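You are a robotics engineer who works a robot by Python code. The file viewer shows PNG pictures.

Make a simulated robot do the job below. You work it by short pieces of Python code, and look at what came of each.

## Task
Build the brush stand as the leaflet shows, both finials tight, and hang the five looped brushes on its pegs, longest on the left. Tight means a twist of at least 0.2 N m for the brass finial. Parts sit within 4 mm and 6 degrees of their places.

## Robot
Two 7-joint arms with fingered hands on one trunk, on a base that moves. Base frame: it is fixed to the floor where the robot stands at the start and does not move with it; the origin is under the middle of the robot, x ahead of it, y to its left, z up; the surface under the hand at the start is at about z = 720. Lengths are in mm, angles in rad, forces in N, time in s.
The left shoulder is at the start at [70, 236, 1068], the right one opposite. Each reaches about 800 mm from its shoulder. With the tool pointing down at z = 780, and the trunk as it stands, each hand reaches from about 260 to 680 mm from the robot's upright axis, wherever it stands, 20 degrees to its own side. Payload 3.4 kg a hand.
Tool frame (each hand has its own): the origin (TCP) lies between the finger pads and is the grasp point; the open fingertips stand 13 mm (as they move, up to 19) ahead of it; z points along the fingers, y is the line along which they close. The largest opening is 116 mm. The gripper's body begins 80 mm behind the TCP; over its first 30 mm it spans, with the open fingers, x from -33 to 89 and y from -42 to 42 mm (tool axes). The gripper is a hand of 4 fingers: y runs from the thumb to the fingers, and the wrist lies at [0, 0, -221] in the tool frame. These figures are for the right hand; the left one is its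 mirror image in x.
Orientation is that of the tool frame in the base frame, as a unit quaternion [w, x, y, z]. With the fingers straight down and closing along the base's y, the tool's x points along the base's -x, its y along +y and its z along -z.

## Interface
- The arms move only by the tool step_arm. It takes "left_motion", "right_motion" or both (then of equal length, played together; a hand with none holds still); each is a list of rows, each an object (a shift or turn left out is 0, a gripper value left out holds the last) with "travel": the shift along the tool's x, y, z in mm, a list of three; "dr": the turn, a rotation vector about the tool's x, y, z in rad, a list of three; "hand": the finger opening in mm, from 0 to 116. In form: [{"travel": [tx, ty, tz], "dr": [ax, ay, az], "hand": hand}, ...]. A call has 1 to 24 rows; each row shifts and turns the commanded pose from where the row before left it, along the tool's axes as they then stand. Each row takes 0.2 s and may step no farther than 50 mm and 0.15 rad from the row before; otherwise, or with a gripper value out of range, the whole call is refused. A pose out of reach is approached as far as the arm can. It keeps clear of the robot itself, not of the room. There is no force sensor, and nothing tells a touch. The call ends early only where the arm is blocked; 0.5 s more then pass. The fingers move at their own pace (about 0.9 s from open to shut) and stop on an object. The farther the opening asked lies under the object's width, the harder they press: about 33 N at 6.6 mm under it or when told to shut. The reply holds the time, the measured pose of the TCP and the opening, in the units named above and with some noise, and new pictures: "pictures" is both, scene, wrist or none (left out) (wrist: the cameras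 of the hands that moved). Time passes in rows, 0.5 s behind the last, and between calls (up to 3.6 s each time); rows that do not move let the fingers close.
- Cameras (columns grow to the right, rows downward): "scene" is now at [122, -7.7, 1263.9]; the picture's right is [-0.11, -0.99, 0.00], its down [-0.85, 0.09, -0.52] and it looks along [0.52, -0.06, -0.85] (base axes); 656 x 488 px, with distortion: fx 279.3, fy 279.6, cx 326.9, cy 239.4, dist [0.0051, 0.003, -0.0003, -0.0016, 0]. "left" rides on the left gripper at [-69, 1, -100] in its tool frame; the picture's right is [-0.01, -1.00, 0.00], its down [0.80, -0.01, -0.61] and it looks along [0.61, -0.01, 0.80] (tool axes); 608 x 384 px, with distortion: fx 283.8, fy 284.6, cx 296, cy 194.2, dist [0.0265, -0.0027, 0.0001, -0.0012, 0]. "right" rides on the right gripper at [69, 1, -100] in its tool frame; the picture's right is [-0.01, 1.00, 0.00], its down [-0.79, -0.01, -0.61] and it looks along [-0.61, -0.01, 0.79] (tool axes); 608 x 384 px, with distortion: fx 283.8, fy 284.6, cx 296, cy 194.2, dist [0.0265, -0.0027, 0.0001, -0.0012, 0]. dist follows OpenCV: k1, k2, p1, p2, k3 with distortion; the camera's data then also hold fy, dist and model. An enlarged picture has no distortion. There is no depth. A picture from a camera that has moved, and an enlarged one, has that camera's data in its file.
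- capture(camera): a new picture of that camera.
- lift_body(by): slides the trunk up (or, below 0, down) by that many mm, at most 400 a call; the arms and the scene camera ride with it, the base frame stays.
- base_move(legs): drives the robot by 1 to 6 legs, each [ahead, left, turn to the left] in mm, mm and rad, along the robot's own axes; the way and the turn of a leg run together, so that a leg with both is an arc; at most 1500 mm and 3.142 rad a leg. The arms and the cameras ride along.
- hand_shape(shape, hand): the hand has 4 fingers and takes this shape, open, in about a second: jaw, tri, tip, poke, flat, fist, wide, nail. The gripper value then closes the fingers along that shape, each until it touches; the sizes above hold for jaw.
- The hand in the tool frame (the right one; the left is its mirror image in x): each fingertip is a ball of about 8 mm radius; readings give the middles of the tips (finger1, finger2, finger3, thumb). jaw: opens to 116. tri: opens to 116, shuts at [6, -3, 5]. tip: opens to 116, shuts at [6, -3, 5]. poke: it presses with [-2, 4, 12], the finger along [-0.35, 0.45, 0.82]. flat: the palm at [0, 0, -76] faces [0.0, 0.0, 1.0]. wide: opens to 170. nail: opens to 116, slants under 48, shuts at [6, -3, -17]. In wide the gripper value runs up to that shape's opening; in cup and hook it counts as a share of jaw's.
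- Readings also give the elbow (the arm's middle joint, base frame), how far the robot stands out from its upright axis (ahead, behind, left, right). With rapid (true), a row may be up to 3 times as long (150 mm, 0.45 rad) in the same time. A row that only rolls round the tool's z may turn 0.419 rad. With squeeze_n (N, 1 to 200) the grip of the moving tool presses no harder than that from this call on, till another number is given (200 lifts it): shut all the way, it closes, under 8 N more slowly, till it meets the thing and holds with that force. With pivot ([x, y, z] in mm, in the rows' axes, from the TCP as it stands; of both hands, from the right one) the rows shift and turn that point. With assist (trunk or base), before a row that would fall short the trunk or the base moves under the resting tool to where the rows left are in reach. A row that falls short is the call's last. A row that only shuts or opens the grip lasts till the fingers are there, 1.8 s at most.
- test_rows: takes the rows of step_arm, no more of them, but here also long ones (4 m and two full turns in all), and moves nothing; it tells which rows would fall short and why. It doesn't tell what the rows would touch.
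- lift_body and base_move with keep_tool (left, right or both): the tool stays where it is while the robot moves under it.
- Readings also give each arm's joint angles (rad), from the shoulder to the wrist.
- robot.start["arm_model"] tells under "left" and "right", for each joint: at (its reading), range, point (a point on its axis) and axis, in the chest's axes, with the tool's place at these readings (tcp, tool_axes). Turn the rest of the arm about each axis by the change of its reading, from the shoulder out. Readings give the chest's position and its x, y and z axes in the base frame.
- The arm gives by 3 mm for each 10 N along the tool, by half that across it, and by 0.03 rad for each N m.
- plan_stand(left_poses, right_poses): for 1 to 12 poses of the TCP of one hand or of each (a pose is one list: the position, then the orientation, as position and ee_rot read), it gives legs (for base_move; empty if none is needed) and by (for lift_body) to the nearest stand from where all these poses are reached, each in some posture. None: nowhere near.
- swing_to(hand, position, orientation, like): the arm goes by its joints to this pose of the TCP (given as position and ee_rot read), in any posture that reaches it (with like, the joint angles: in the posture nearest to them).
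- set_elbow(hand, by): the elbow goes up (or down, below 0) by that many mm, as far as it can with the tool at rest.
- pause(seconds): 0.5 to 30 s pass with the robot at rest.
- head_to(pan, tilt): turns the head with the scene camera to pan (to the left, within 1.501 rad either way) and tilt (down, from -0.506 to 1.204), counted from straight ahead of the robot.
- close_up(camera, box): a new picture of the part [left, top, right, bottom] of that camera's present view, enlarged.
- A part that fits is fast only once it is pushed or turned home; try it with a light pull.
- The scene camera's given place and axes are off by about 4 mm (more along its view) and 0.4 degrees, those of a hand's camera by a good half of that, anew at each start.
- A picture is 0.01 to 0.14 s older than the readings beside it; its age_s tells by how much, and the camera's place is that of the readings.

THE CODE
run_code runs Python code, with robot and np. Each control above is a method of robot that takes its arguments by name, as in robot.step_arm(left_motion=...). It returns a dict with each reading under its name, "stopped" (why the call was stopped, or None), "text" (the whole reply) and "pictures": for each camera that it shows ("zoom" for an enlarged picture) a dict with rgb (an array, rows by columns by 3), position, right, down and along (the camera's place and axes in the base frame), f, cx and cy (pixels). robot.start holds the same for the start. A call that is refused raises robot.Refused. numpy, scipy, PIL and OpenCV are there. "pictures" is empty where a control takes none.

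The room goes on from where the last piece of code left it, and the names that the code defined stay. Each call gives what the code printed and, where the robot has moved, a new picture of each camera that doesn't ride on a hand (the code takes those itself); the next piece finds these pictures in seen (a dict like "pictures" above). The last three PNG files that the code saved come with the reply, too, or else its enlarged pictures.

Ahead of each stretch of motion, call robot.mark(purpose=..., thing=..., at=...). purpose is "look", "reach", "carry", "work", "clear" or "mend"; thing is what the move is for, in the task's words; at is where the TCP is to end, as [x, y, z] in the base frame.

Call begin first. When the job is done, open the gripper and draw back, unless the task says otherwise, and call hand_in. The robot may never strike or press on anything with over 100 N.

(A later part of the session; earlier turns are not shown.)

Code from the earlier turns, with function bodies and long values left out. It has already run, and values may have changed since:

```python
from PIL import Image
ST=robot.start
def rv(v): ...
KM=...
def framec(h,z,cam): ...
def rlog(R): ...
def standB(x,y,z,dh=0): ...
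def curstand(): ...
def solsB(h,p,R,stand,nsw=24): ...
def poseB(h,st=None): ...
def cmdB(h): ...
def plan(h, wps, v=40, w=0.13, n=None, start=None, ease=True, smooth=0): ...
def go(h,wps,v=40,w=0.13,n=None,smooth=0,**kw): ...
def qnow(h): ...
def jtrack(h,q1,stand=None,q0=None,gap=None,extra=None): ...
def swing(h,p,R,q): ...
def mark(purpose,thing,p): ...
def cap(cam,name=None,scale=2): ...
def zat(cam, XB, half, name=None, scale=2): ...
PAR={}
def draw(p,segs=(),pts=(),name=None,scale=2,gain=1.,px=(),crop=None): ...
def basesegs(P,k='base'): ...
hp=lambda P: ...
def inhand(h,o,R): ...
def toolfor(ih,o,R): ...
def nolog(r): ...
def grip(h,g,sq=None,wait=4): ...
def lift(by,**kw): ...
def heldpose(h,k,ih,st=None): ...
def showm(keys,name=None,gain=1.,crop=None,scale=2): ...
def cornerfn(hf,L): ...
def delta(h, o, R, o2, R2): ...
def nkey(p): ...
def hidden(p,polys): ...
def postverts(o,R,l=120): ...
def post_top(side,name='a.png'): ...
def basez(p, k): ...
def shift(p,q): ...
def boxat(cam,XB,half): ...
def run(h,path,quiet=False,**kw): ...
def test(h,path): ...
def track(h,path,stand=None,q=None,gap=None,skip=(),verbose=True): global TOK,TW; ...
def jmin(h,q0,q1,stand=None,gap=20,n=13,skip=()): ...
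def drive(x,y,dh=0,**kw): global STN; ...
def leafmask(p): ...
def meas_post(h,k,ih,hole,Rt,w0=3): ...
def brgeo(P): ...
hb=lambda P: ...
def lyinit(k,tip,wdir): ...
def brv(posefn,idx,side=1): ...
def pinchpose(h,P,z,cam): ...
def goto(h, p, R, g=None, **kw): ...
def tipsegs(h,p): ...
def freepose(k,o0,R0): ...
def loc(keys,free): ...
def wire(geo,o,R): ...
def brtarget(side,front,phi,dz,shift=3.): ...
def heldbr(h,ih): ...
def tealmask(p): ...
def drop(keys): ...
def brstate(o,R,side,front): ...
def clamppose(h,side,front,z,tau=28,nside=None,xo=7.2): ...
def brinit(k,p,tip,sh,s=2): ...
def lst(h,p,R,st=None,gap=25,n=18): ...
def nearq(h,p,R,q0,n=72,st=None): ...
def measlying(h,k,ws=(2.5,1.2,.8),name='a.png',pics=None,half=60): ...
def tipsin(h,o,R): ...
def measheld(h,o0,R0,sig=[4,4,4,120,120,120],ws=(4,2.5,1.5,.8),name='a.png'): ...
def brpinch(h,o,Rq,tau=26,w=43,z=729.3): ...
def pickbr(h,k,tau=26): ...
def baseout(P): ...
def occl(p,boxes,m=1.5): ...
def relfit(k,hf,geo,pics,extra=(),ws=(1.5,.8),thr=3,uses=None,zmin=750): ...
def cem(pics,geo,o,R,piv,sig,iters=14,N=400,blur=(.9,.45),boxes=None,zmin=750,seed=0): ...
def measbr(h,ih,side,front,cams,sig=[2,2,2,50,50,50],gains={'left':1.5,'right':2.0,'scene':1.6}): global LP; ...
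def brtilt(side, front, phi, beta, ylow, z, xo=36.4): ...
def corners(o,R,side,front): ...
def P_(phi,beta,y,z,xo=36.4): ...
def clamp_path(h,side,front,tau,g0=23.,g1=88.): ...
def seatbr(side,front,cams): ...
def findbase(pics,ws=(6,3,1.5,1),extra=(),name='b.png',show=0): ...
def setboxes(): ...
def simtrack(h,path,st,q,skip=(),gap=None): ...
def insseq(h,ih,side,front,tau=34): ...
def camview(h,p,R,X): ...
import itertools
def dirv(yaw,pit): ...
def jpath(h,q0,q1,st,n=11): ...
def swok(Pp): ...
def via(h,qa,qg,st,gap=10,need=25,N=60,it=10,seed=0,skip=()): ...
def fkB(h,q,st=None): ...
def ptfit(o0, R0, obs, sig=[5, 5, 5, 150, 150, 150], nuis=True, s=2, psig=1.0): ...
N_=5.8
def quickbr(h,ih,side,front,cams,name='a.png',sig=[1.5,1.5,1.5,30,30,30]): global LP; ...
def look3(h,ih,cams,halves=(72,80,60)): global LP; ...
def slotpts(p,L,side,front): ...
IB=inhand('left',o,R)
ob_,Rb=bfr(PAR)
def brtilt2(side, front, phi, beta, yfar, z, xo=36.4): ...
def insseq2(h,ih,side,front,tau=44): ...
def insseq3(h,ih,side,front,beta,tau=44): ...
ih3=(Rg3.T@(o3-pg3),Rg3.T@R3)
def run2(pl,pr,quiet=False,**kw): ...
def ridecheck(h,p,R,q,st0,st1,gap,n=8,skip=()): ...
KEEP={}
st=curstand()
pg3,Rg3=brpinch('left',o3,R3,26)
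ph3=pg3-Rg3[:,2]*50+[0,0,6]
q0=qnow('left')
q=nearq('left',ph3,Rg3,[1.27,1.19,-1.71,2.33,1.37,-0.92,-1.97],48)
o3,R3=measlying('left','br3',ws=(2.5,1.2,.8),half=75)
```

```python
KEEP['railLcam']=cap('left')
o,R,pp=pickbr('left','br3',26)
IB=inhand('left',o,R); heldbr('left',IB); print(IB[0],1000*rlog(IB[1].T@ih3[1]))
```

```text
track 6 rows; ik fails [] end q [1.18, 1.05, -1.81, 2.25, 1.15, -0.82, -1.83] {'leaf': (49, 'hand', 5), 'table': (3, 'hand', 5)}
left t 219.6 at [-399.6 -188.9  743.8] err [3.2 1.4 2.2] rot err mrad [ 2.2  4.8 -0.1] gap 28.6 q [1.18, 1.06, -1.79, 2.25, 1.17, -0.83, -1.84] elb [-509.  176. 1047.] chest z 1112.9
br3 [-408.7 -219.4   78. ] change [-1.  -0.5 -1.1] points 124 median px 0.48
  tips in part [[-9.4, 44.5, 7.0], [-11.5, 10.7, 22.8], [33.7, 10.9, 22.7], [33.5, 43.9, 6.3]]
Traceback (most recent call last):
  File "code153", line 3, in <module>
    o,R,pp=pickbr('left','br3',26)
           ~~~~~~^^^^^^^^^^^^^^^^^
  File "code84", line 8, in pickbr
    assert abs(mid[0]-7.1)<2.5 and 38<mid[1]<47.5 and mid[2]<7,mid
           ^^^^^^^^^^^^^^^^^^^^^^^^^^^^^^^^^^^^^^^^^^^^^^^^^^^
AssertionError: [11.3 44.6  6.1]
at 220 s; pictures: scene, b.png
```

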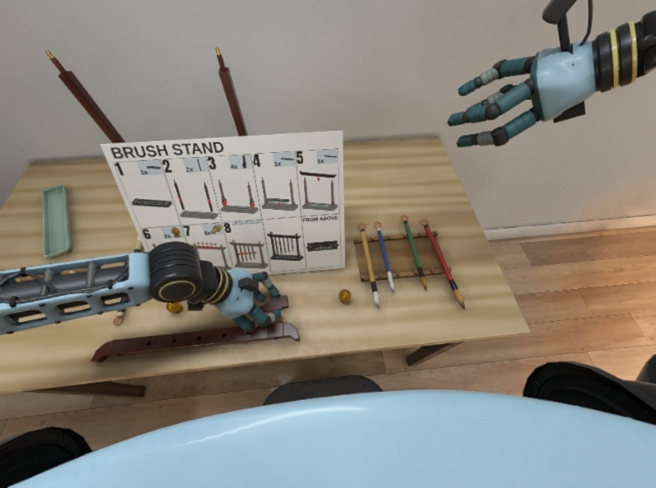

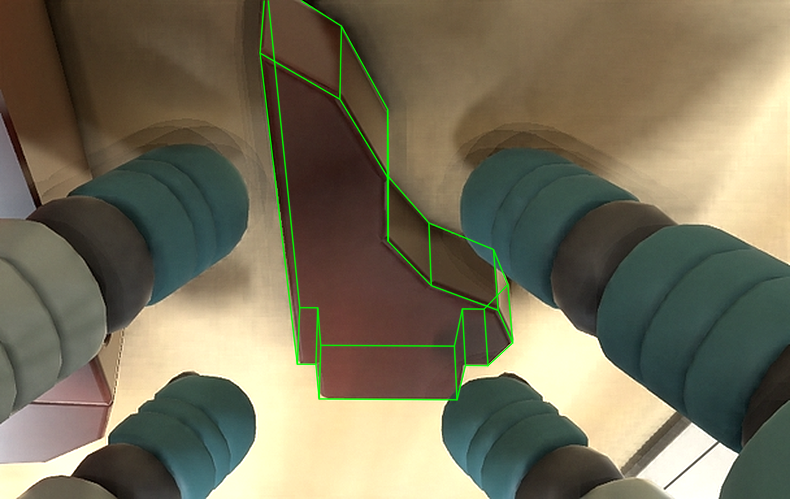

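```python
c,C=cmdB('left'); run('left',[[c+[-2.2,-.6,0],C,29],[c+[-3.6,-1.2,-1.2],C,29]])
o,R=measlying('left','br3',ws=(2,1,.8),name='b.png'); tipsin('left',o,R); t,T=poseB('left'); mid=R.T@(t+T@[-19,0,5]-o); print(mid)
assert abs(mid[0]-7.1)<2.5 and 38<mid[1]<47.5 and mid[2]<6.5,mid
grip('left',0,sq=18,wait=4); mark('carry','bracket',t+[0,0,13])
c,C=cmdB('left'); go('left',[(c+[0,0,14],C)],n=3); print(ST['left_fingertips'])
o,R,pp=measheld('left',o+[0,0,poseB('left')[0][2]-t[2]],R)
IB=inhand('left',o,R); heldbr('left',IB); print(IB[0],1000*rlog(IB[1].T@ih3[1]))
```

```text
left t 220.5 at [-403.9 -190.7  743. ] err [2.6 0.9 2.6] rot err mrad [ 3.5  2.8 -2.5] gap 28.7 q [1.17, 1.06, -1.8, 2.26, 1.14, -0.83, -1.82] elb [-513.  173. 1044.] chest z 1112.8
br3 [-407.6 -220.2   78. ] change [ 1.1 -0.8 -0. ] points 128 median px 0.44
  tips in part [[-14.7, 44.1, 6.2], [-16.9, 10.2, 21.9], [28.3, 10.3, 21.9], [29.5, 43.0, 6.1]]
[ 6.  44.1  5.3]
left t 222.1 at [-406.8 -190.8  742.3] err [-0.3  0.7  1.9] rot err mrad [ 2.3 10.4 -1.4] gap 4.5 q [1.17, 1.06, -1.8, 2.26, 1.15, -0.83, -1.82] elb [-513.  173. 1044.] chest z 1113.3
  tips [[-18.7, 15.7, 4.7], [19.1, 5.0, 3.5], [19.7, -5.7, 4.4], [-18.0, -9.1, 3.5]]
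left t 223.2 at [-407.4 -191.5  754.6] err [-0.9 -0.   0.2] rot err mrad [ 2.5  1.8 -1. ] gap 5.2 q [1.19, 1.08, -1.78, 2.3, 1.16, -0.86, -1.81] elb [-516.  177. 1052.] chest z 1113.0
[[-18.7, 15.7, 4.7], [18.7, 5.7, 4.0], [19.7, -5.7, 4.4], [-18.3, -10.9, 4.1]]
k [   0.1    7.8   -4.7 -139.7 -306.4  -39.9] [ 1.   2.4  1.5 36.8 32.7 21.8] points 14 median px 0.79
  tips in part [[-10.9, 32.6, 19.7], [4.1, -2.2, 27.3], [15.1, -2.6, 23.9], [14.7, 34.1, 12.7]]
[ 8.8  1.7 29.6] [165.7 296.2  39.8]
at 223 s; pictures: scene, b.png, a.png
```

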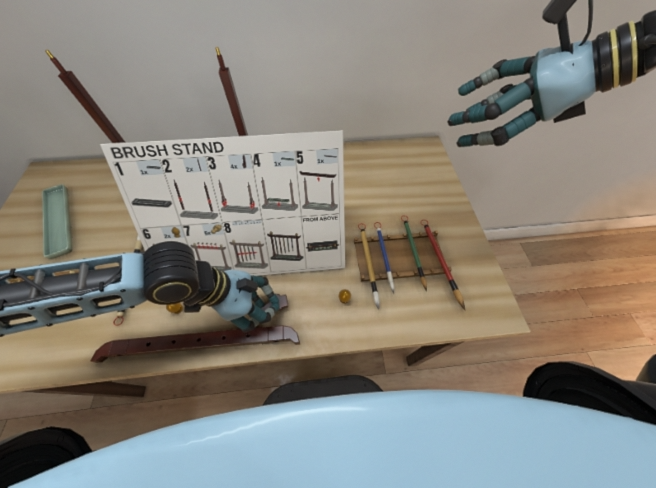

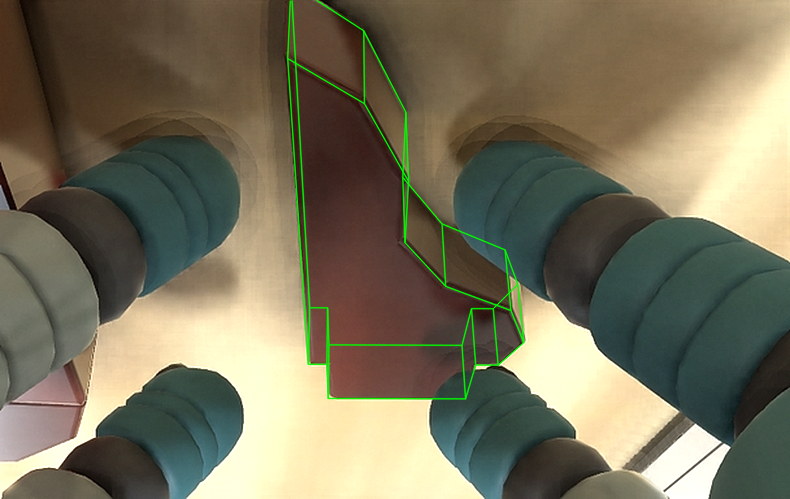

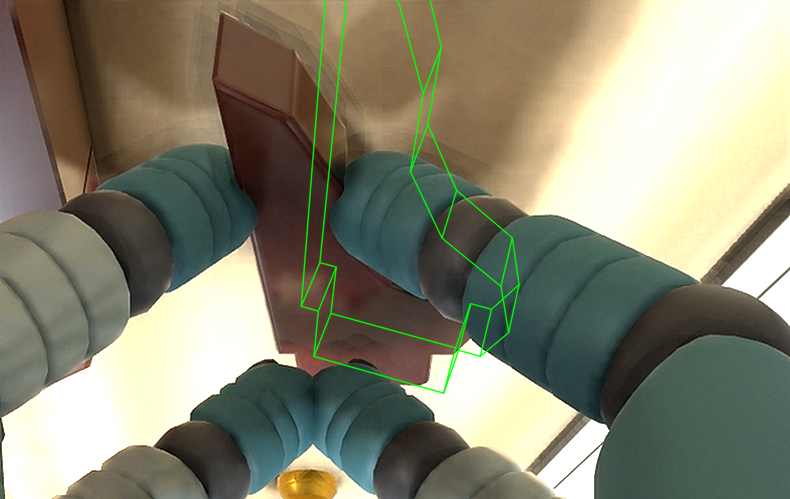

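```python
t,T=poseB('left'); oo,RR_=t+T@ih3[0],T@ih3[1]
LP=[zat('left',oo+RR_@[12,25,0],72),zat('scene',oo+RR_@[12,25,0],60)]
draw(LP[0],name='a.png',gain=1.6,scale=2); draw(LP[1],name='b.png',gain=1.8,scale=2);
```

```text
at 223 s; pictures: a.png, b.png
```

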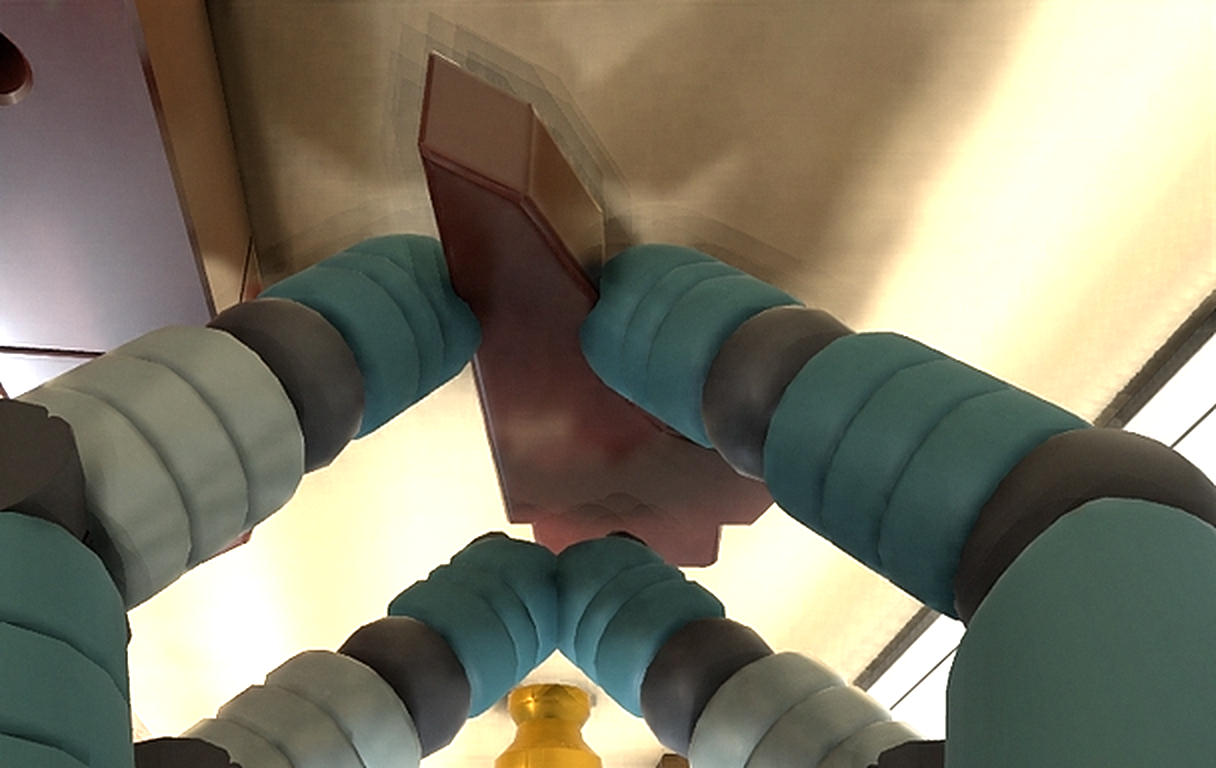

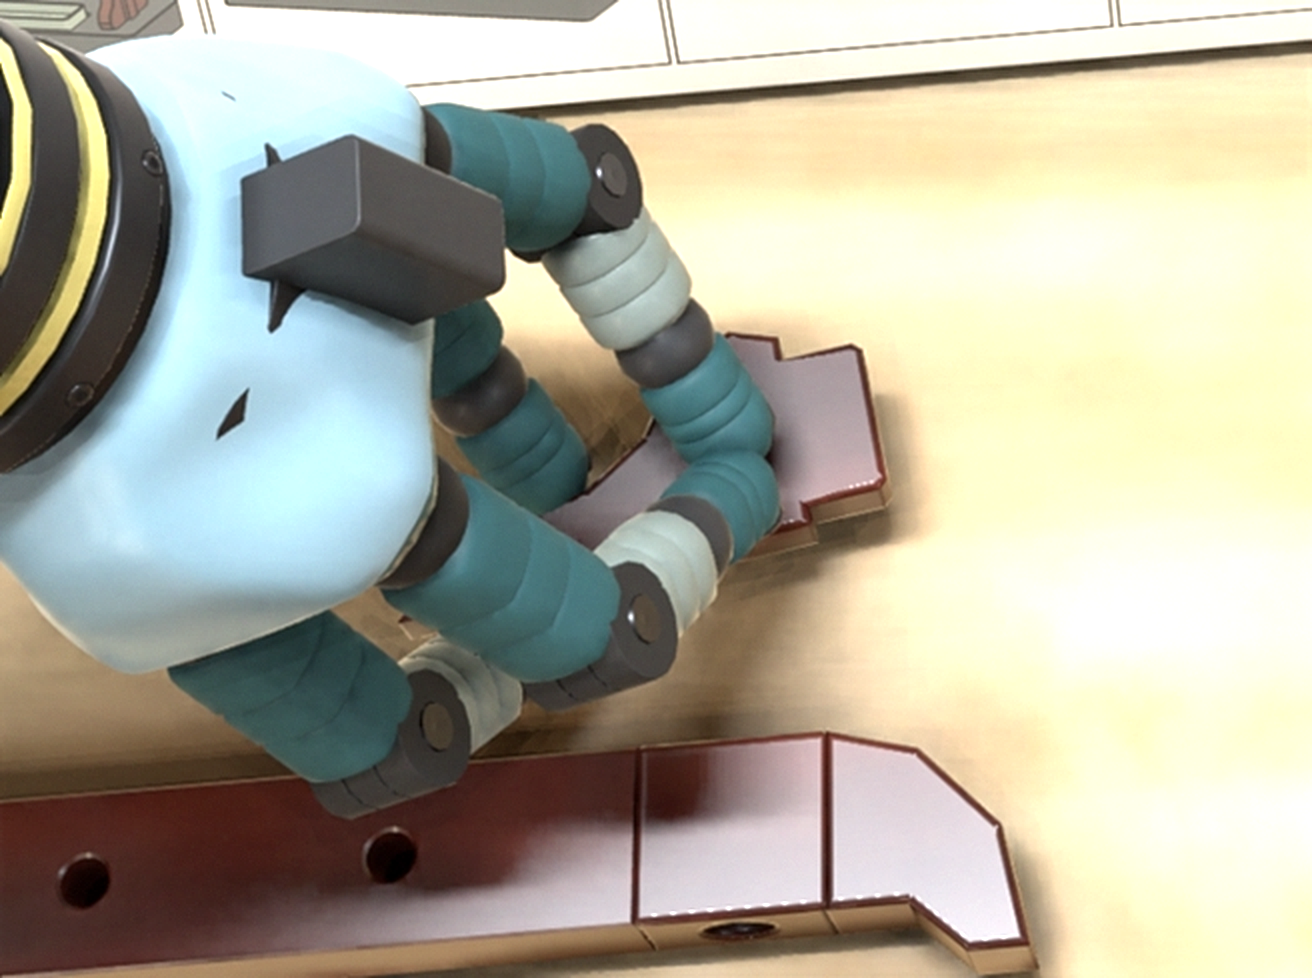

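```python
obs=[(LP[0],[((0,0,N_),(510,523)),((3.2,0,N_),(533,523)),((29.2,-13.4,N_),(717,567)),((29.2,0,N_),(720,525)),((33.2,0,N_),(751,525)),((0,67.8,N_),(419,148)),((0,67.8,-N_),(430,51)),((8.3,61.4,N_),(524,197)),((8.3,61.4,-N_),(532,103)),((14.2,48.3,N_),(598,300))]),
(LP[1],[((29.2,-13.4,N_),(859,346)),((3.3,-13.4,N_),(885,485)),((3.3,-13.4,-N_),(889,508)),((29.2,0,N_),(779,360)),((33.2,0,N_),(776,338)),((36.2,7.9,N_),(728,333)),((3.2,0,N_),(805,504)),((0,0,N_),(808,523)),((0,0,-N_),(816,544))])]
o,R=ptfit(oo,RR_,obs,sig=[10,10,10,300,300,300],psig=1.5); tipsin('left',o,R)
IB=inhand('left',o,R); heldbr('left',IB); print(IB[0],1000*rlog(IB[1].T@ih3[1]),o)
Image.fromarray(np.hstack([draw(p,wire(brgeo(PAR),o,R),gain=1.6,scale=1.5,crop=[210,0,700,576]) for p in LP])).save('a.png')
P=insseq3('left',IB,1,False,-12); print([(p+R_@[0,0,-221]).round().tolist() for p,R_,_ in P[:6]])
```

```text
px res [np.float64(1.0), np.float64(0.8)] k [ -0.2  -0.1  -0.4  35.  -31.8  71.5] [ 0.2  0.2  0.3  6.1 11.4  3.1]
  tips in part [[-5.1, 43.5, 4.1], [3.1, 10.1, 21.9], [14.4, 8.3, 21.6], [21.4, 41.6, 3.9]]
[17.6  7.3 28.2] [-32.3  34.3 -71.6] [-412.6 -220.1  736.9]
[[79.0, -36.0, 964.0], [79.0, -34.0, 939.0], [79.0, -31.0, 926.0], [78.0, -49.0, 903.0], [78.0, -65.0, 878.0], [78.0, -85.0, 886.0]]
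at 223 s; pictures: a.png
```

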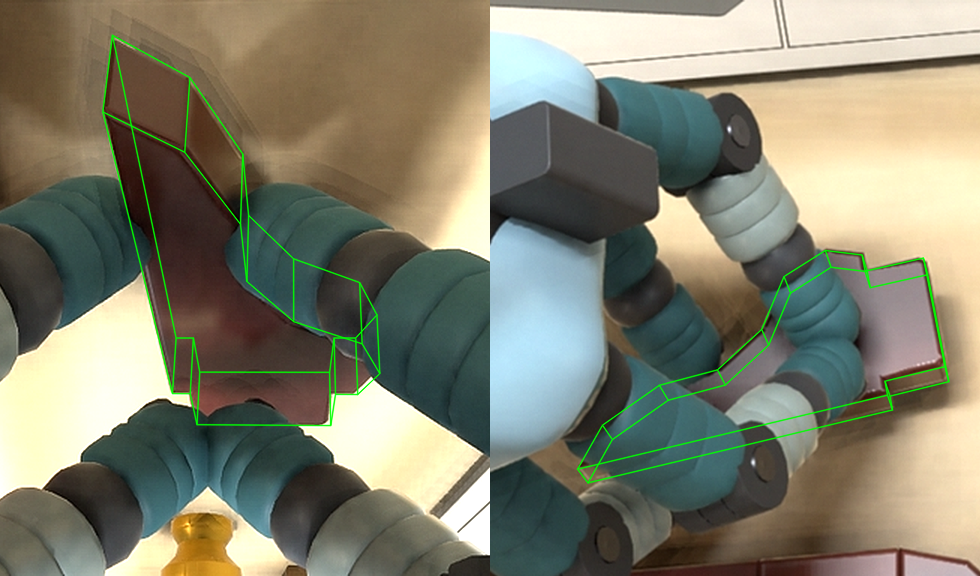

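```python
np.set_printoptions(precision=2,suppress=True,linewidth=170)
def brLR(phi,beta,yfar,z,xo=36.8,yaw=2.5):
    o,R=brtilt2(1,False,phi,beta,yfar,z,xo); k=o+R@[29.2,-13.7,-6]; Q=rv([0,0,-np.radians(yaw)]); return k+Q@(o-k),Q@R
st2=standB(-484,-290,1112)
W=[toolfor(IB,*brLR(18.5,12,2,35)),toolfor(IB,*brLR(18.5,12,4,10)),toolfor(IB,*brLR(18.5,12,7,-3)),toolfor(IB,*brLR(19,0,6,-8.5))]
print([(p+R_@[0,0,-221]).round().tolist() for p,R_ in W])
fw=[[W[0][0],W[0][1],10]]+plan('left',[(w[0],w[1],10) for w in W[1:]],start=W[0],v=20,ease=False)
U=np.array([-25,50,1075.]); RU=W[0][1]
bk=plan('left',[(W[0][0]+[-15,-25,90],RU),(U,RU)],start=W[0],v=40,ease=False)
c,C=cmdB('left'); st=curstand(); l0=plan('left',[(c+[-5,0,60],C)],v=30); qa=simtrack('left',l0,st,qnow('left'))[3][-1]
for q in solsB('left',W[0][0],W[0][1],st2,48):
    if q[5]>0 or q[2]>0: continue
    ok,mj,w,Q=simtrack('left',fw,st2,q,skip=('table','base','postL','brLF','brLFt','wall'),gap=10)
    if ok and all(v[0]>8 for v in w.values()):
        ok2,mj2,w2,Q2=simtrack('left',bk,st2,q,skip=('table','base','wall'),gap=10); qU=Q2[-1]
        print(q,mj,w,'| back',ok2,mj2,w2,qU,'| ride',ridecheck('left',U-(st2[0]-st[0]),RU,qU,st,st2,10),'| swing',jmin('left',qa,qU,st,10),swok(jpath('left',qa,qU,st)))
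```

```text
[[67.0, -37.0, 965.0], [67.0, -35.0, 940.0], [67.0, -32.0, 927.0], [66.0, -67.0, 879.0]]
[ 1.63  0.58 -2.19  1.22  1.2  -1.74 -2.78] 0.22 {'leaf': (10, 'fore', 4)} | back True 0.0 {'postL': (-3, 'held', 0), 'brLFt': (20, 'held', 0)} [ 2.38  0.47 -2.39  1.61  1.72 -2.01 -2.77] | ride {'wall': (63, 'fore', np.float64(1.0)), 'leaf': (41, 'held', np.float64(0.43)), 'postL': (66, 'held', np.float64(1.0)), 'postR': (67, 'hand', np.float64(1.0))} | swing 12 (np.float64(90.37391846440157), np.float64(9.497608528128012))
[ 1.7   0.53 -2.33  1.22  1.31 -1.67 -2.76] 0.17 {'leaf': (20, 'fore', 4)} | back True 0.0 {'postL': (-3, 'held', 0), 'brLFt': (20, 'held', 0)} [ 2.38  0.47 -2.39  1.61  1.72 -2.01 -2.77] | ride {'wall': (63, 'fore', np.float64(1.0)), 'leaf': (41, 'held', np.float64(0.43)), 'postL': (66, 'held', np.float64(1.0)), 'postR': (67, 'hand', np.float64(1.0))} | swing 12 (np.float64(90.37402127338527), np.float64(9.49749124386176))
[ 1.76  0.48 -2.46  1.22  1.42 -1.6  -2.74] 0.04 {'leaf': (28, 'fore', 4)} | back True 0.0 {'postL': (-3, 'held', 0), 'brLFt': (20, 'held', 0)} [ 2.38  0.47 -2.39  1.61  1.72 -2.01 -2.77] | ride {'wall': (63, 'fore', np.float64(1.0)), 'leaf': (41, 'held', np.float64(0.43)), 'postL': (66, 'held', np.float64(1.0)), 'postR': (67, 'hand', np.float64(1.0))} | swing 12 (np.float64(90.37531603715165), np.float64(9.49600927553638))
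at 223 s; pictures: none, as the robot has not moved
```

```python
qg=nearq('left',W[0][0],W[0][1],[1.72,0.51,-2.38,1.22,1.35,-1.64,-2.75],144,st2); print(qg)
A0=W[0][0]+[3,-14,45]; res=[]
for up in ([-5,0,60],[-15,0,140]):
  qa=simtrack('left',plan('left',[(c+up,C)],v=30),st,qnow('left'))[3][-1]
  for x,y,z,yaw,pit in itertools.product((-20,-70),(-20,40),(1070,),(40,60,75),(25,40,55)):
    U=np.array([x,y,z],float); RU=framec('left',dirv(yaw,pit),[0.2,0,1])
    for qU in solsB('left',U,RU,st2,12):
        if qU[5]>0 or qU[2]>-1 or qU[6]>0 or qU[4]<0: continue
        fwd=plan('left',[(A0+[-12,-20,70],RU@rv(.7*rlog(RU.T@W[0][1]))),(A0,W[0][1])]+W,start=(U,RU),v=40,ease=False)
        ok,mj,w,Q=simtrack('left',fwd,st2,qU,skip=('table','base','postL','brLF','brLFt','wall'),gap=10)
        if not ok: continue
        m=min([v[0] for v in w.values()]+[35]); sw=jmin('left',qa,qU,st,10,9); rd=min([v[0] for v in ridecheck('left',U-(st2[0]-st[0]),RU,qU,st,st2,10).values()]+[70])
        res.append((min(m+8,sw,rd)+30*min(mj,.2),m,mj,sw,rd,up,(x,y,z,yaw,pit),qU.round(2).tolist(),Q[-1].round(2).tolist()))
for r in sorted(res,key=lambda r:-r[0])[:8]: print(r)
```

```text
[ 1.72  0.52 -2.38  1.22  1.35 -1.65 -2.75]
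(np.float64(37.0), 31, np.float64(0.0), 68, 37, [-5, 0, 60], (-70, -20, 1070, 60, 40), [2.86, 0.43, -2.48, 2.25, 1.76, -1.51, -2.66], [1.55, 0.27, -2.57, 0.98, 1.4, -1.62, -2.65])
(np.float64(37.0), 31, np.float64(0.0), 64, 37, [-5, 0, 60], (-70, -20, 1070, 75, 40), [2.73, 0.36, -2.45, 2.07, 1.87, -1.66, -2.56], [1.55, 0.27, -2.57, 0.98, 1.4, -1.62, -2.65])
(np.float64(37.0), 31, np.float64(0.0), 97, 37, [-15, 0, 140], (-70, -20, 1070, 60, 40), [2.86, 0.43, -2.48, 2.25, 1.76, -1.51, -2.66], [1.55, 0.27, -2.57, 0.98, 1.4, -1.62, -2.65])
(np.float64(37.0), 31, np.float64(0.0), 93, 37, [-15, 0, 140], (-70, -20, 1070, 75, 40), [2.73, 0.36, -2.45, 2.07, 1.87, -1.66, -2.56], [1.55, 0.27, -2.57, 0.98, 1.4, -1.62, -2.65])
(np.float64(36.0), 31, np.float64(0.0), 39, 36, [-5, 0, 60], (-20, -20, 1070, 60, 40), [2.73, 0.39, -2.49, 2.06, 1.7, -1.49, -2.74], [1.55, 0.27, -2.57, 0.98, 1.4, -1.62, -2.65])
(np.float64(36.0), 31, np.float64(0.0), 60, 36, [-15, 0, 140], (-20, -20, 1070, 60, 40), [2.73, 0.39, -2.49, 2.06, 1.7, -1.49, -2.74], [1.55, 0.27, -2.57, 0.98, 1.4, -1.62, -2.65])
(np.float64(36.0), 31, np.float64(0.0), 55, 36, [-15, 0, 140], (-20, -20, 1070, 75, 40), [2.6, 0.32, -2.45, 1.87, 1.8, -1.66, -2.65], [1.55, 0.27, -2.57, 0.98, 1.4, -1.62, -2.65])
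(np.float64(36.0), 31, np.float64(0.0), 59, 36, [-15, 0, 140], (-20, -20, 1070, 75, 55), [2.68, 0.41, -2.5, 1.82, 1.98, -1.54, -2.87], [1.55, 0.27, -2.57, 0.98, 1.4, -1.62, -2.65])
at 223 s; pictures: none, as the robot has not moved
```

```python
A0=W[0][0]+[6,-10,25]; qA=simtrack('left',plan('left',[(A0,W[0][1])],start=W[0]),st2,qg)[3][-1]; print(qA)
ok,mj,w,Q=simtrack('left',plan('left',W,start=(A0,W[0][1]),v=20),st2,qA,skip=('table','base','postL','brLF','brLFt','wall'),gap=10); print(ok,mj,w,Q[-1])
res=[]; qa=simtrack('left',plan('left',[(c+[-5,0,70],C)],v=30),st,qnow('left'))[3][-1]
for x,y,z,yaw,pit in itertools.product((0,-40,-80),(-20,30),(1060,),(45,60,75),(25,40,55)):
    U=np.array([x,y,z],float); RU=framec('left',dirv(yaw,pit),[0.2,0,1])
    for qU in solsB('left',U,RU,st2,18):
        if qU[5]>0 or qU[2]>-1 or qU[6]>0 or qU[4]<0: continue
        mj=np.minimum(qU-KM['left']['rng'][:,0],KM['left']['rng'][:,1]-qU).min()
        m=jmin('left',qU,qA,st2,10,11,skip=('wall','postL','brLFt','brLF')); sw=jmin('left',qa,qU,st,10,9); rd=min([v[0] for v in ridecheck('left',U-(st2[0]-st[0]),RU,qU,st,st2,10).values()]+[70])
        res.append((min(m,sw,rd,35)+40*min(mj,.2)-5*(np.abs(qU-qa).max()+np.abs(qU-qA).max()),m,round(mj,2),sw,rd,(x,y,z,yaw,pit),qU))
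res.sort(key=lambda r:-r[0])
for r in res[:5]: print(r)
qU=res[0][-1]; jtrack('left',qU,st,qa,10); jtrack('left',qA,st2,qU,10); print(swok(jpath('left',qa,qU,st)),swok(jpath('left',qU,qA,st2)))
```

```text
[ 1.77  0.5  -2.36  1.23  1.36 -1.69 -2.78]
True 0.12 {'leaf': (23, 'fore', 5)} [ 1.51  0.32 -2.44  0.98  1.29 -1.68 -2.66]
(np.float64(23.66875138824839), 36, np.float64(0.21), 45, 27, (-40, 30, 1060, 60, 40), array([ 2.6 ,  0.78, -2.36,  2.21,  1.42, -1.73, -2.77]))
(np.float64(23.627127509797408), 32, np.float64(0.23), 43, 25, (-40, -20, 1060, 75, 55), array([ 2.48,  0.65, -2.21,  1.92,  1.77, -1.77, -2.74]))
(np.float64(22.425787476294158), 36, np.float64(0.23), 66, 25, (-80, -20, 1060, 75, 55), array([ 2.58,  0.7 , -2.23,  2.08,  1.83, -1.78, -2.66]))
(np.float64(21.85872230056235), 26, np.float64(0.2), 57, 27, (-40, -20, 1060, 45, 40), array([ 2.64,  0.75, -2.31,  2.32,  1.41, -1.61, -2.8 ]))
(np.float64(21.64544896006204), 55, np.float64(0.2), 60, 25, (-80, 30, 1060, 75, 55), array([ 2.68,  0.84, -2.36,  2.12,  1.74, -1.77, -2.78]))
  joint path {'wall': (360, 'hand', np.float64(0.95)), 'leaf': (45, 'held', np.float64(0.55)), 'table': (78, 'held', np.float64(0.0)), 'base': (254, 'held', np.float64(0.55)), 'postL': (263, 'hand', np.float64(1.0)), 'postR': (259, 'hand', np.float64(0.75)), 'brLF': (322, 'held', np.float64(0.8)), 'brLFt': (313, 'held', np.float64(0.85)), 'brRR': (311, 'held', np.float64(0.6)), 'brRRt': (298, 'held', np.float64(0.65)), 'brRF': (262, 'held', np.float64(0.55)), 'brRFt': (265, 'held', np.float64(0.6))} mid [[-369.0, -151.0, 843.0], [-324.0, -96.0, 886.0], [-288.0, -31.0, 959.0]]
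  joint path {'wall': (-3, 'fore', np.float64(1.0)), 'leaf': (80, 'fore', np.float64(1.0)), 'table': (93, 'held', np.float64(1.0)), 'base': (61, 'held', np.float64(1.0)), 'postL': (8, 'held', np.float64(1.0)), 'postR': (36, 'fore', np.float64(0.6)), 'brLF': (52, 'held', np.float64(1.0)), 'brLFt': (27, 'held', np.float64(1.0)), 'brRR': (169, 'hand', np.float64(1.0)), 'brRRt': (146, 'hand', np.float64(1.0)), 'brRF': (176, 'hand', np.float64(1.0)), 'brRFt': (153, 'hand', np.float64(1.0))} mid [[-3.0, 51.0, 1021.0], [25.0, 75.0, 972.0], [39.0, 101.0, 917.0]]
(np.float64(49.276358579188795), np.float64(0.0)) (np.float64(27.45654017604216), np.float64(0.0))
at 223 s; pictures: none, as the robot has not moved
```

```python
np.set_printoptions(precision=1,suppress=True,linewidth=170)
qU=nearq('left',np.array([-40,30,1072.]),framec('left',dirv(60,40),[0.2,0,1]),qU,72,st2)
mark('carry','bracket',W[1][0])
run('left',plan('left',[(c+[-5,0,70],C)],v=35)); m=jmin('left',qnow('left'),qU,gap=10); print(m); assert m>25
swing('left',*fkB('left',qU),qU); print(ST['left_fingertips'])
st=curstand(); a=ridecheck('left',*poseB('left'),qnow('left'),st,st2,10); b=ridecheck('right',*poseB('right'),qnow('right'),st,st2,60); print(a,b)
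assert all(v[0]>20 for v in list(a.values())+list(b.values()))
drive(-486,-290)
t,T=poseB('left'); oo,RR_=t+T@IB[0],T@IB[1]; p=zat('left',oo+RR_@[12,25,0],72); draw(p,wire(brgeo(PAR),oo,RR_),name='a.png',gain=1.6,scale=1.5); cap('left','b.png',1.5);
```

```text
left t 224.5 at [-412.9 -192.   825. ] err [-1.4 -0.4  0.6] rot err mrad [ 2.5  1.8 -1. ] gap 4.4 q [1.31, 1.15, -1.67, 2.44, 1.33, -0.99, -1.78] elb [-524.  186. 1074.] chest z 1113.0
47
left t 226.8 at [-279.4   36.2 1071.9] err [ 0.   0.7 -0.3] rot err mrad [-2.5  5.7 -1.1] gap 4.8 q [2.59, 0.83, -2.3, 2.2, 1.42, -1.79, -2.81] elb [-535.  139. 1274.] chest z 1111.7
[[-19.4, 15.4, 5.5], [18.9, 4.8, 3.0], [18.9, -4.6, 2.8], [-19.0, -9.0, 4.1]]
{'leaf': (37, 'held', np.float64(0.43))} {}
stand [-486.2 -290.3 1112.2] [0.6 2.1 3.7]
left t 229.6 at [ -44.8   32.7 1072.2] err [0. 0. 0.] rot err mrad [0. 0. 0.] gap 4.8 q [2.59, 0.82, -2.3, 2.2, 1.42, -1.79, -2.81] elb [-300.  133. 1272.] chest z 1112.2
right t 229.6 at [ -18.7 -539.9 1059.4] err [0. 0. 0.] rot err mrad [0. 0. 0.] gap 59.8 q [0.98, 1.51, -0.68, 1.99, -0.99, 1.12, -2.18] elb [-376. -798. 1111.] chest z 1112.2
at 230 s; pictures: scene, a.png, b.png
```

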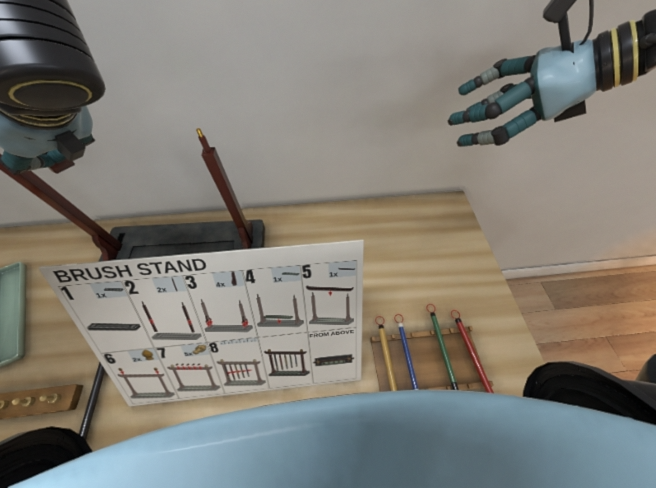

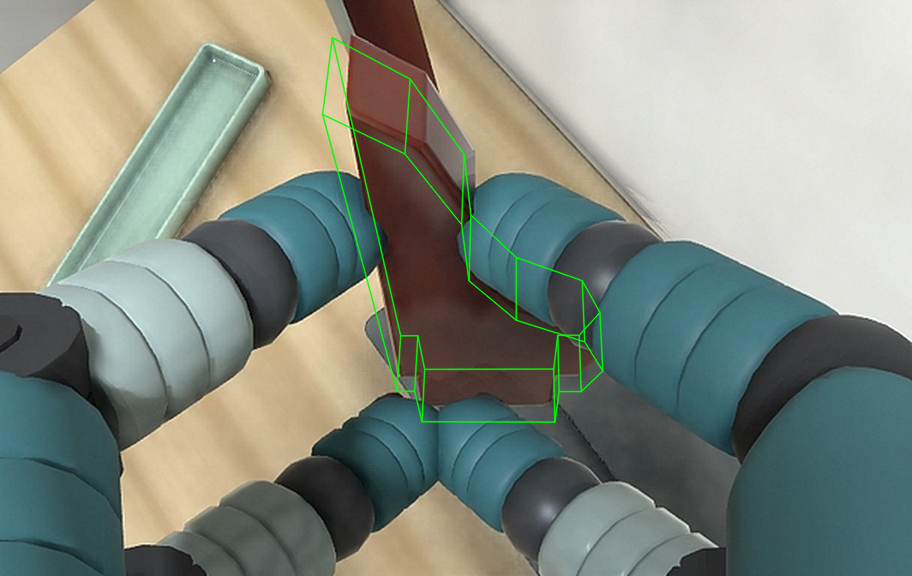

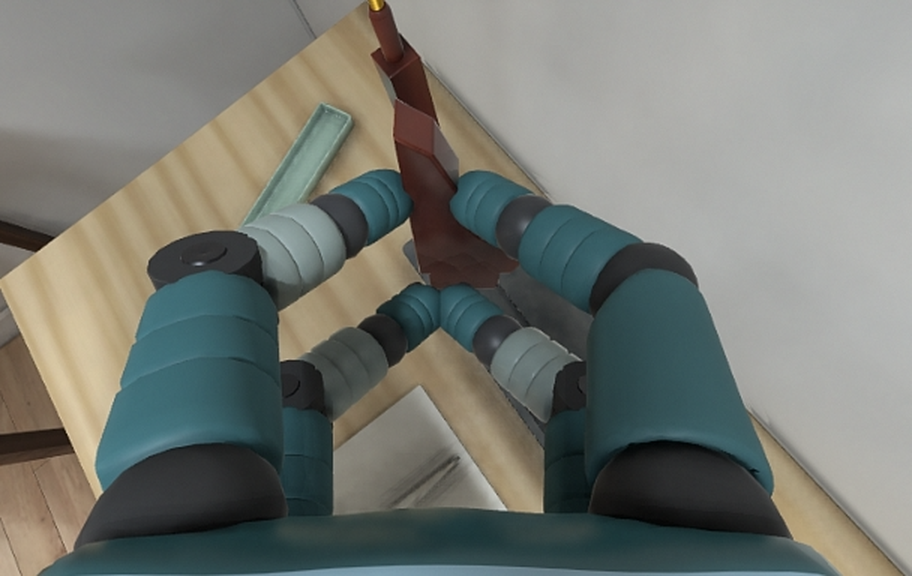

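```python
findbase([zat('scene',ob_+[0,-20,0],200)],ws=(4,2,1),name='b.png')
LP=[zat('left',oo+RR_@[12,25,0],60)]; draw(LP[0],name='a.png',gain=1.7,scale=2);
```

```text
base [ -1.2  -1.2 749.4 -41.1] change [ -0.    0.   -0.  -10.9] [1.2 1.  0.2 2.4]
at 230 s; pictures: b.png, a.png
```

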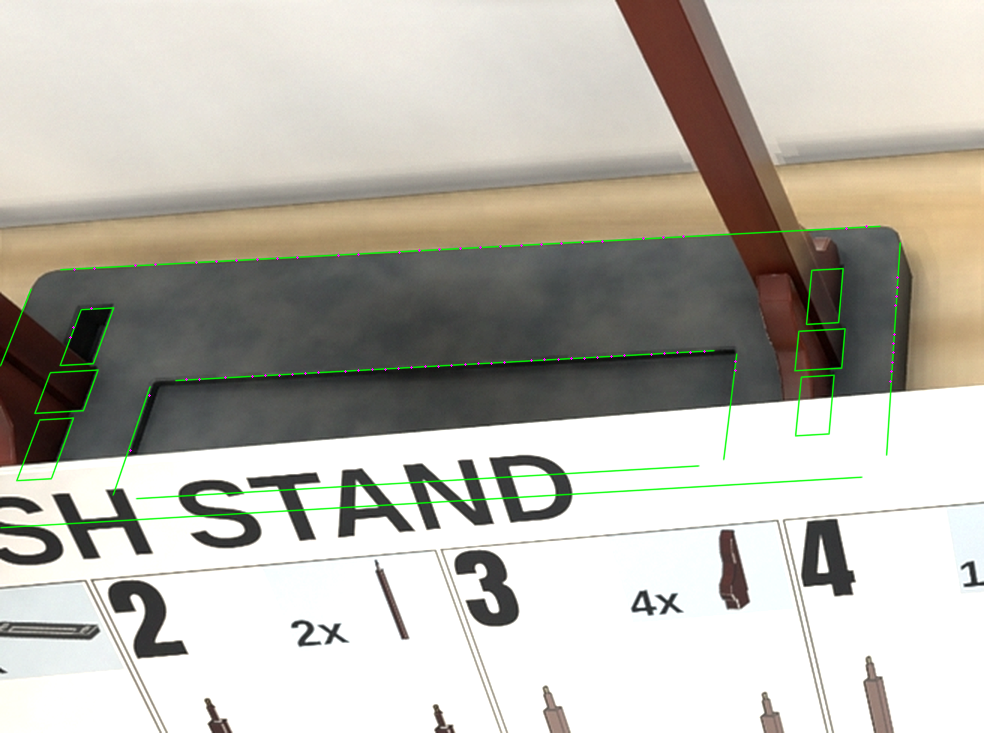

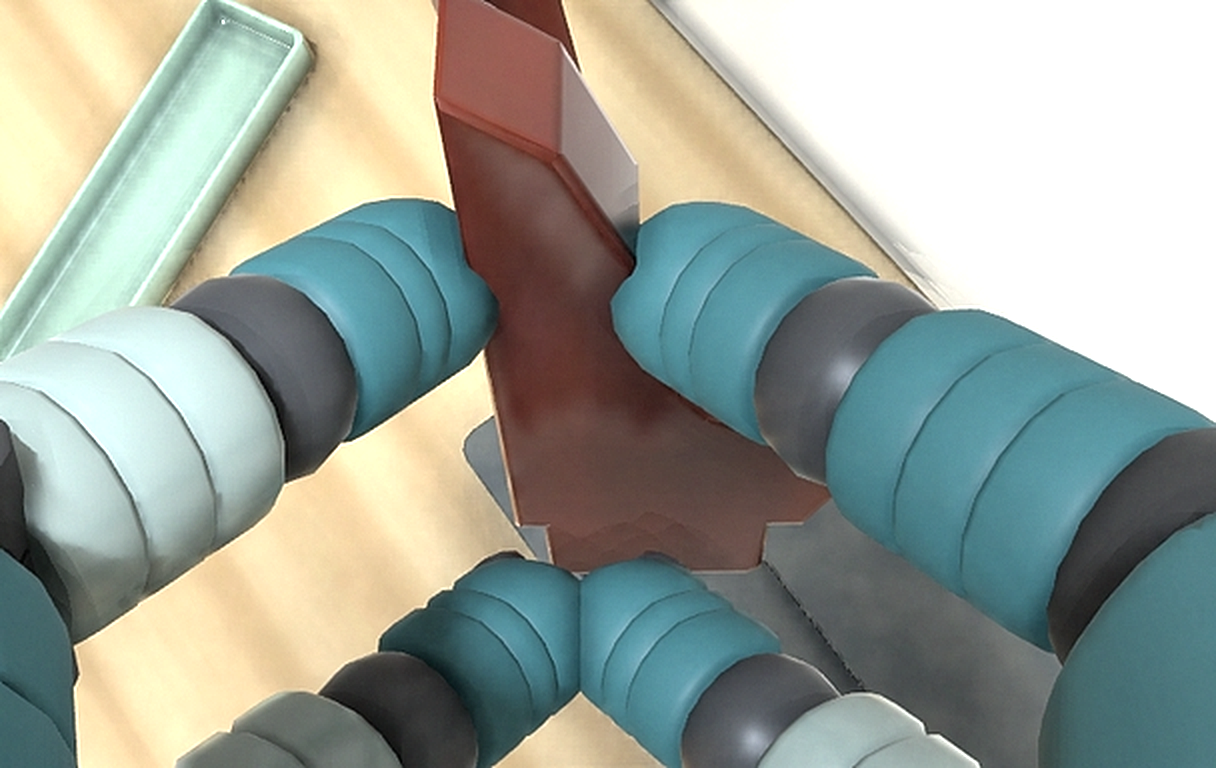

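```python
obs=[(LP[0],[((0,0,N_),(519,526)),((3.2,0,N_),(549,526)),((3.3,-13.4,N_),(553,571)),((29.2,-13.4,N_),(762,569)),((29.2,0,N_),(765,523)),((33.2,0,N_),(803,522)),((0,67.8,N_),(434,100)),((8.3,61.4,N_),(558,158)),((8.3,61.4,-N_),(561,41)),((14.2,48.3,N_),(636,262)),((14.2,48.3,-N_),(637,165))])]
o,R=ptfit(oo,RR_,obs,sig=[4,4,4,200,200,200],psig=1.5); tipsin('left',o,R)
IB=inhand('left',o,R); heldbr('left',IB); print(IB[0],1000*rlog(IB[1].T@ih3[1]))
PAR['base'][3]=-35; setboxes(); st2=curstand()
W=[toolfor(IB,*brLR(19,12,2,35,yaw=2)),toolfor(IB,*brLR(19,12,4,10,yaw=2)),toolfor(IB,*brLR(19,12,7,-3,yaw=2)),toolfor(IB,*brLR(19,0,6,-8.5,yaw=2))]
print([(p+R_@[0,0,-221]).round().tolist() for p,R_ in W])
A0=W[0][0]+[-4,-30,30]
for q in solsB('left',A0,W[0][1],st2,72):
    if q[5]>0 or q[2]>-2.1: continue
    ok,mj,w,Q=simtrack('left',plan('left',[(W[0][0]+[2,-10,10],W[0][1])]+W,start=(A0,W[0][1]),v=20),st2,q,skip=('table','base','postL','brLF','brLFt','wall'),gap=10); print(q.round(2).tolist(),ok,mj,w,Q[-1].round(2).tolist(),jmin('left',qnow('left'),q,gap=10))
```

```text
px res [np.float64(0.8)] k [ 1.9  3.1 -3.2 35.3 16.7 19.8] [0.2 0.3 1.  7.3 4.5 9.6]
  tips in part [[-6.2, 46.0, 6.4], [2.2, 13.0, 27.2], [12.9, 11.7, 26.8], [19.2, 45.0, 7.4]]
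[17.6  7.2 33.1] [-47.4   4.8 -43. ]
[[63.0, -37.0, 975.0], [63.0, -35.0, 950.0], [63.0, -32.0, 937.0], [60.0, -69.0, 888.0]]
[1.7, 0.58, -2.14, 1.33, 1.23, -1.82, -2.74] True 0.21 {'leaf': (13, 'fore', 6)} [1.46, 0.41, -2.25, 1.04, 1.11, -1.74, -2.67] 12
[1.76, 0.55, -2.23, 1.33, 1.3, -1.77, -2.73] True 0.23 {'leaf': (21, 'fore', 6)} [1.5, 0.38, -2.34, 1.04, 1.19, -1.7, -2.65] 12
[1.81, 0.51, -2.33, 1.33, 1.37, -1.72, -2.72] True 0.14 {'leaf': (27, 'fore', 6)} [1.54, 0.34, -2.42, 1.04, 1.27, -1.67, -2.64] 12
[1.85, 0.47, -2.41, 1.33, 1.44, -1.67, -2.71] True 0.06 {'leaf': (33, 'fore', 6)} [1.57, 0.31, -2.51, 1.04, 1.35, -1.63, -2.63] 12
[1.89, 0.43, -2.5, 1.33, 1.52, -1.62, -2.7] True 0.0 {} [1.58, 0.28, -2.57, 1.04, 1.4, -1.6, -2.62] 12
at 230 s; pictures: none, as the robot has not moved
```

```python
q=nearq('left',A0,W[0][1],[1.82,0.5,-2.35,1.33,1.38,-1.71,-2.72],144); jtrack('left',q,gap=10)
swing('left',A0,W[0][1],q)
t,T=poseB('left'); oo,RR_=t+T@IB[0],T@IB[1]
p=zat('left',oo+RR_@[12,20,0],85); draw(p,wire(brgeo(PAR),oo,RR_)+[tuple(s) for s in basesegs(PAR)]+[tuple(s) for s in baseout(PAR)],name='a.png',gain=1.7,scale=2); LP=[p]
```

```text
joint path {'wall': (12, 'fore', np.float64(1.0)), 'leaf': (86, 'fore', np.float64(1.0)), 'table': (98, 'held', np.float64(1.0)), 'base': (66, 'held', np.float64(1.0)), 'postL': (13, 'hand', np.float64(1.0)), 'postR': (28, 'fore', np.float64(0.7)), 'brLF': (56, 'held', np.float64(1.0)), 'brLFt': (29, 'held', np.float64(1.0)), 'brRR': (162, 'hand', np.float64(1.0)), 'brRRt': (133, 'hand', np.float64(1.0)), 'brRF': (165, 'hand', np.float64(1.0)), 'brRFt': (137, 'hand', np.float64(1.0))} mid [[-13.0, 49.0, 1033.0], [13.0, 67.0, 983.0], [28.0, 86.0, 927.0]]
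left t 231.3 at [ 31.6 104.3 869. ] err [0.8 0.2 1.1] rot err mrad [ 0.2 -0.  -2.7] gap 4.8 q [1.82, 0.53, -2.33, 1.35, 1.37, -1.73, -2.71] elb [-175.   67. 1153.] chest z 1110.6
at 231 s; pictures: scene, a.png
```

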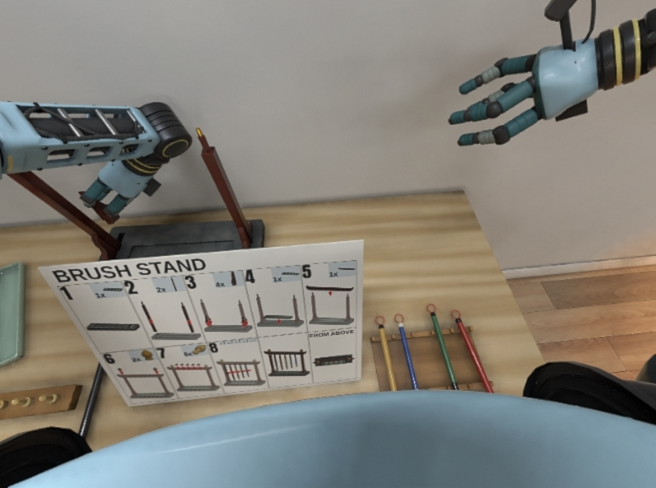

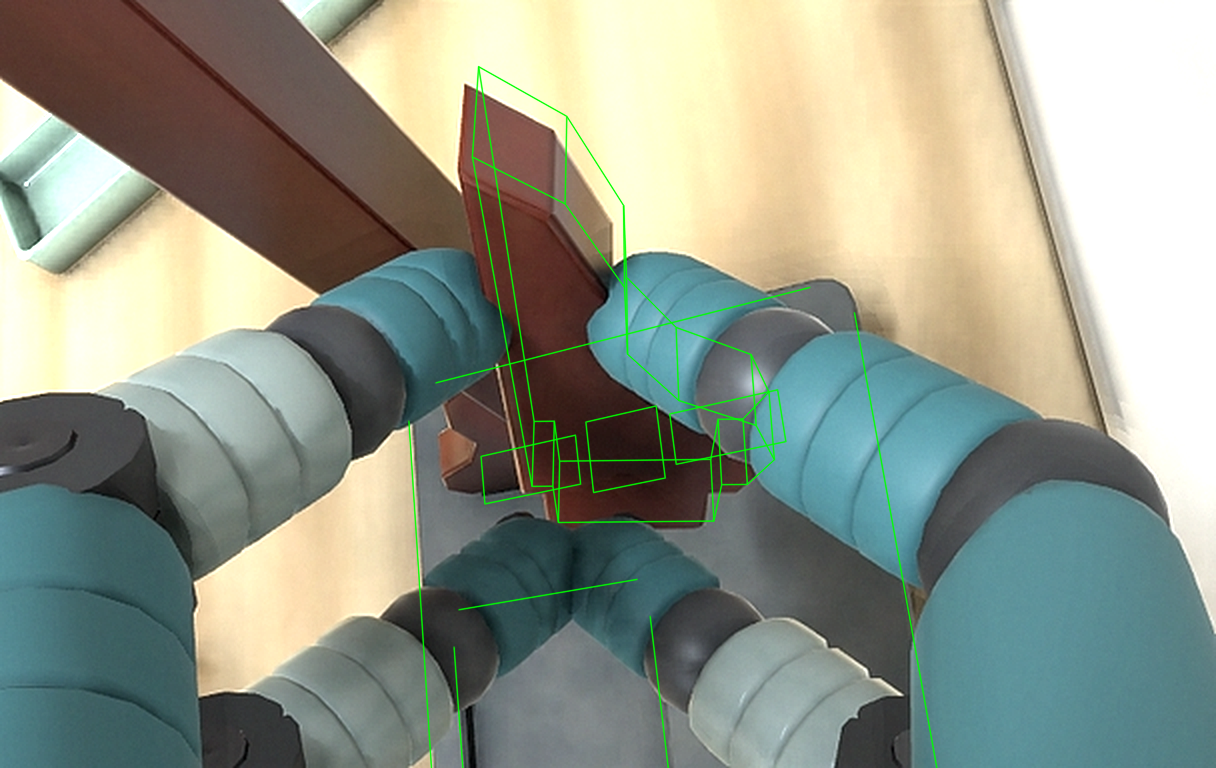

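```python
LP=[zat('left',oo+RR_@[12,22,0],66),zat('scene',oo+RR_@[12,15,0],60)]
draw(LP[0],name='a.png',gain=1.8,scale=2); draw(LP[1],name='b.png',gain=2.0,scale=2); print(ST['left_fingertips'])
```

```text
[[-19.4, 15.4, 5.5], [19.1, 5.8, 2.7], [18.8, -4.9, 3.2], [-18.5, -9.0, 3.9]]
at 231 s; pictures: a.png, b.png
```

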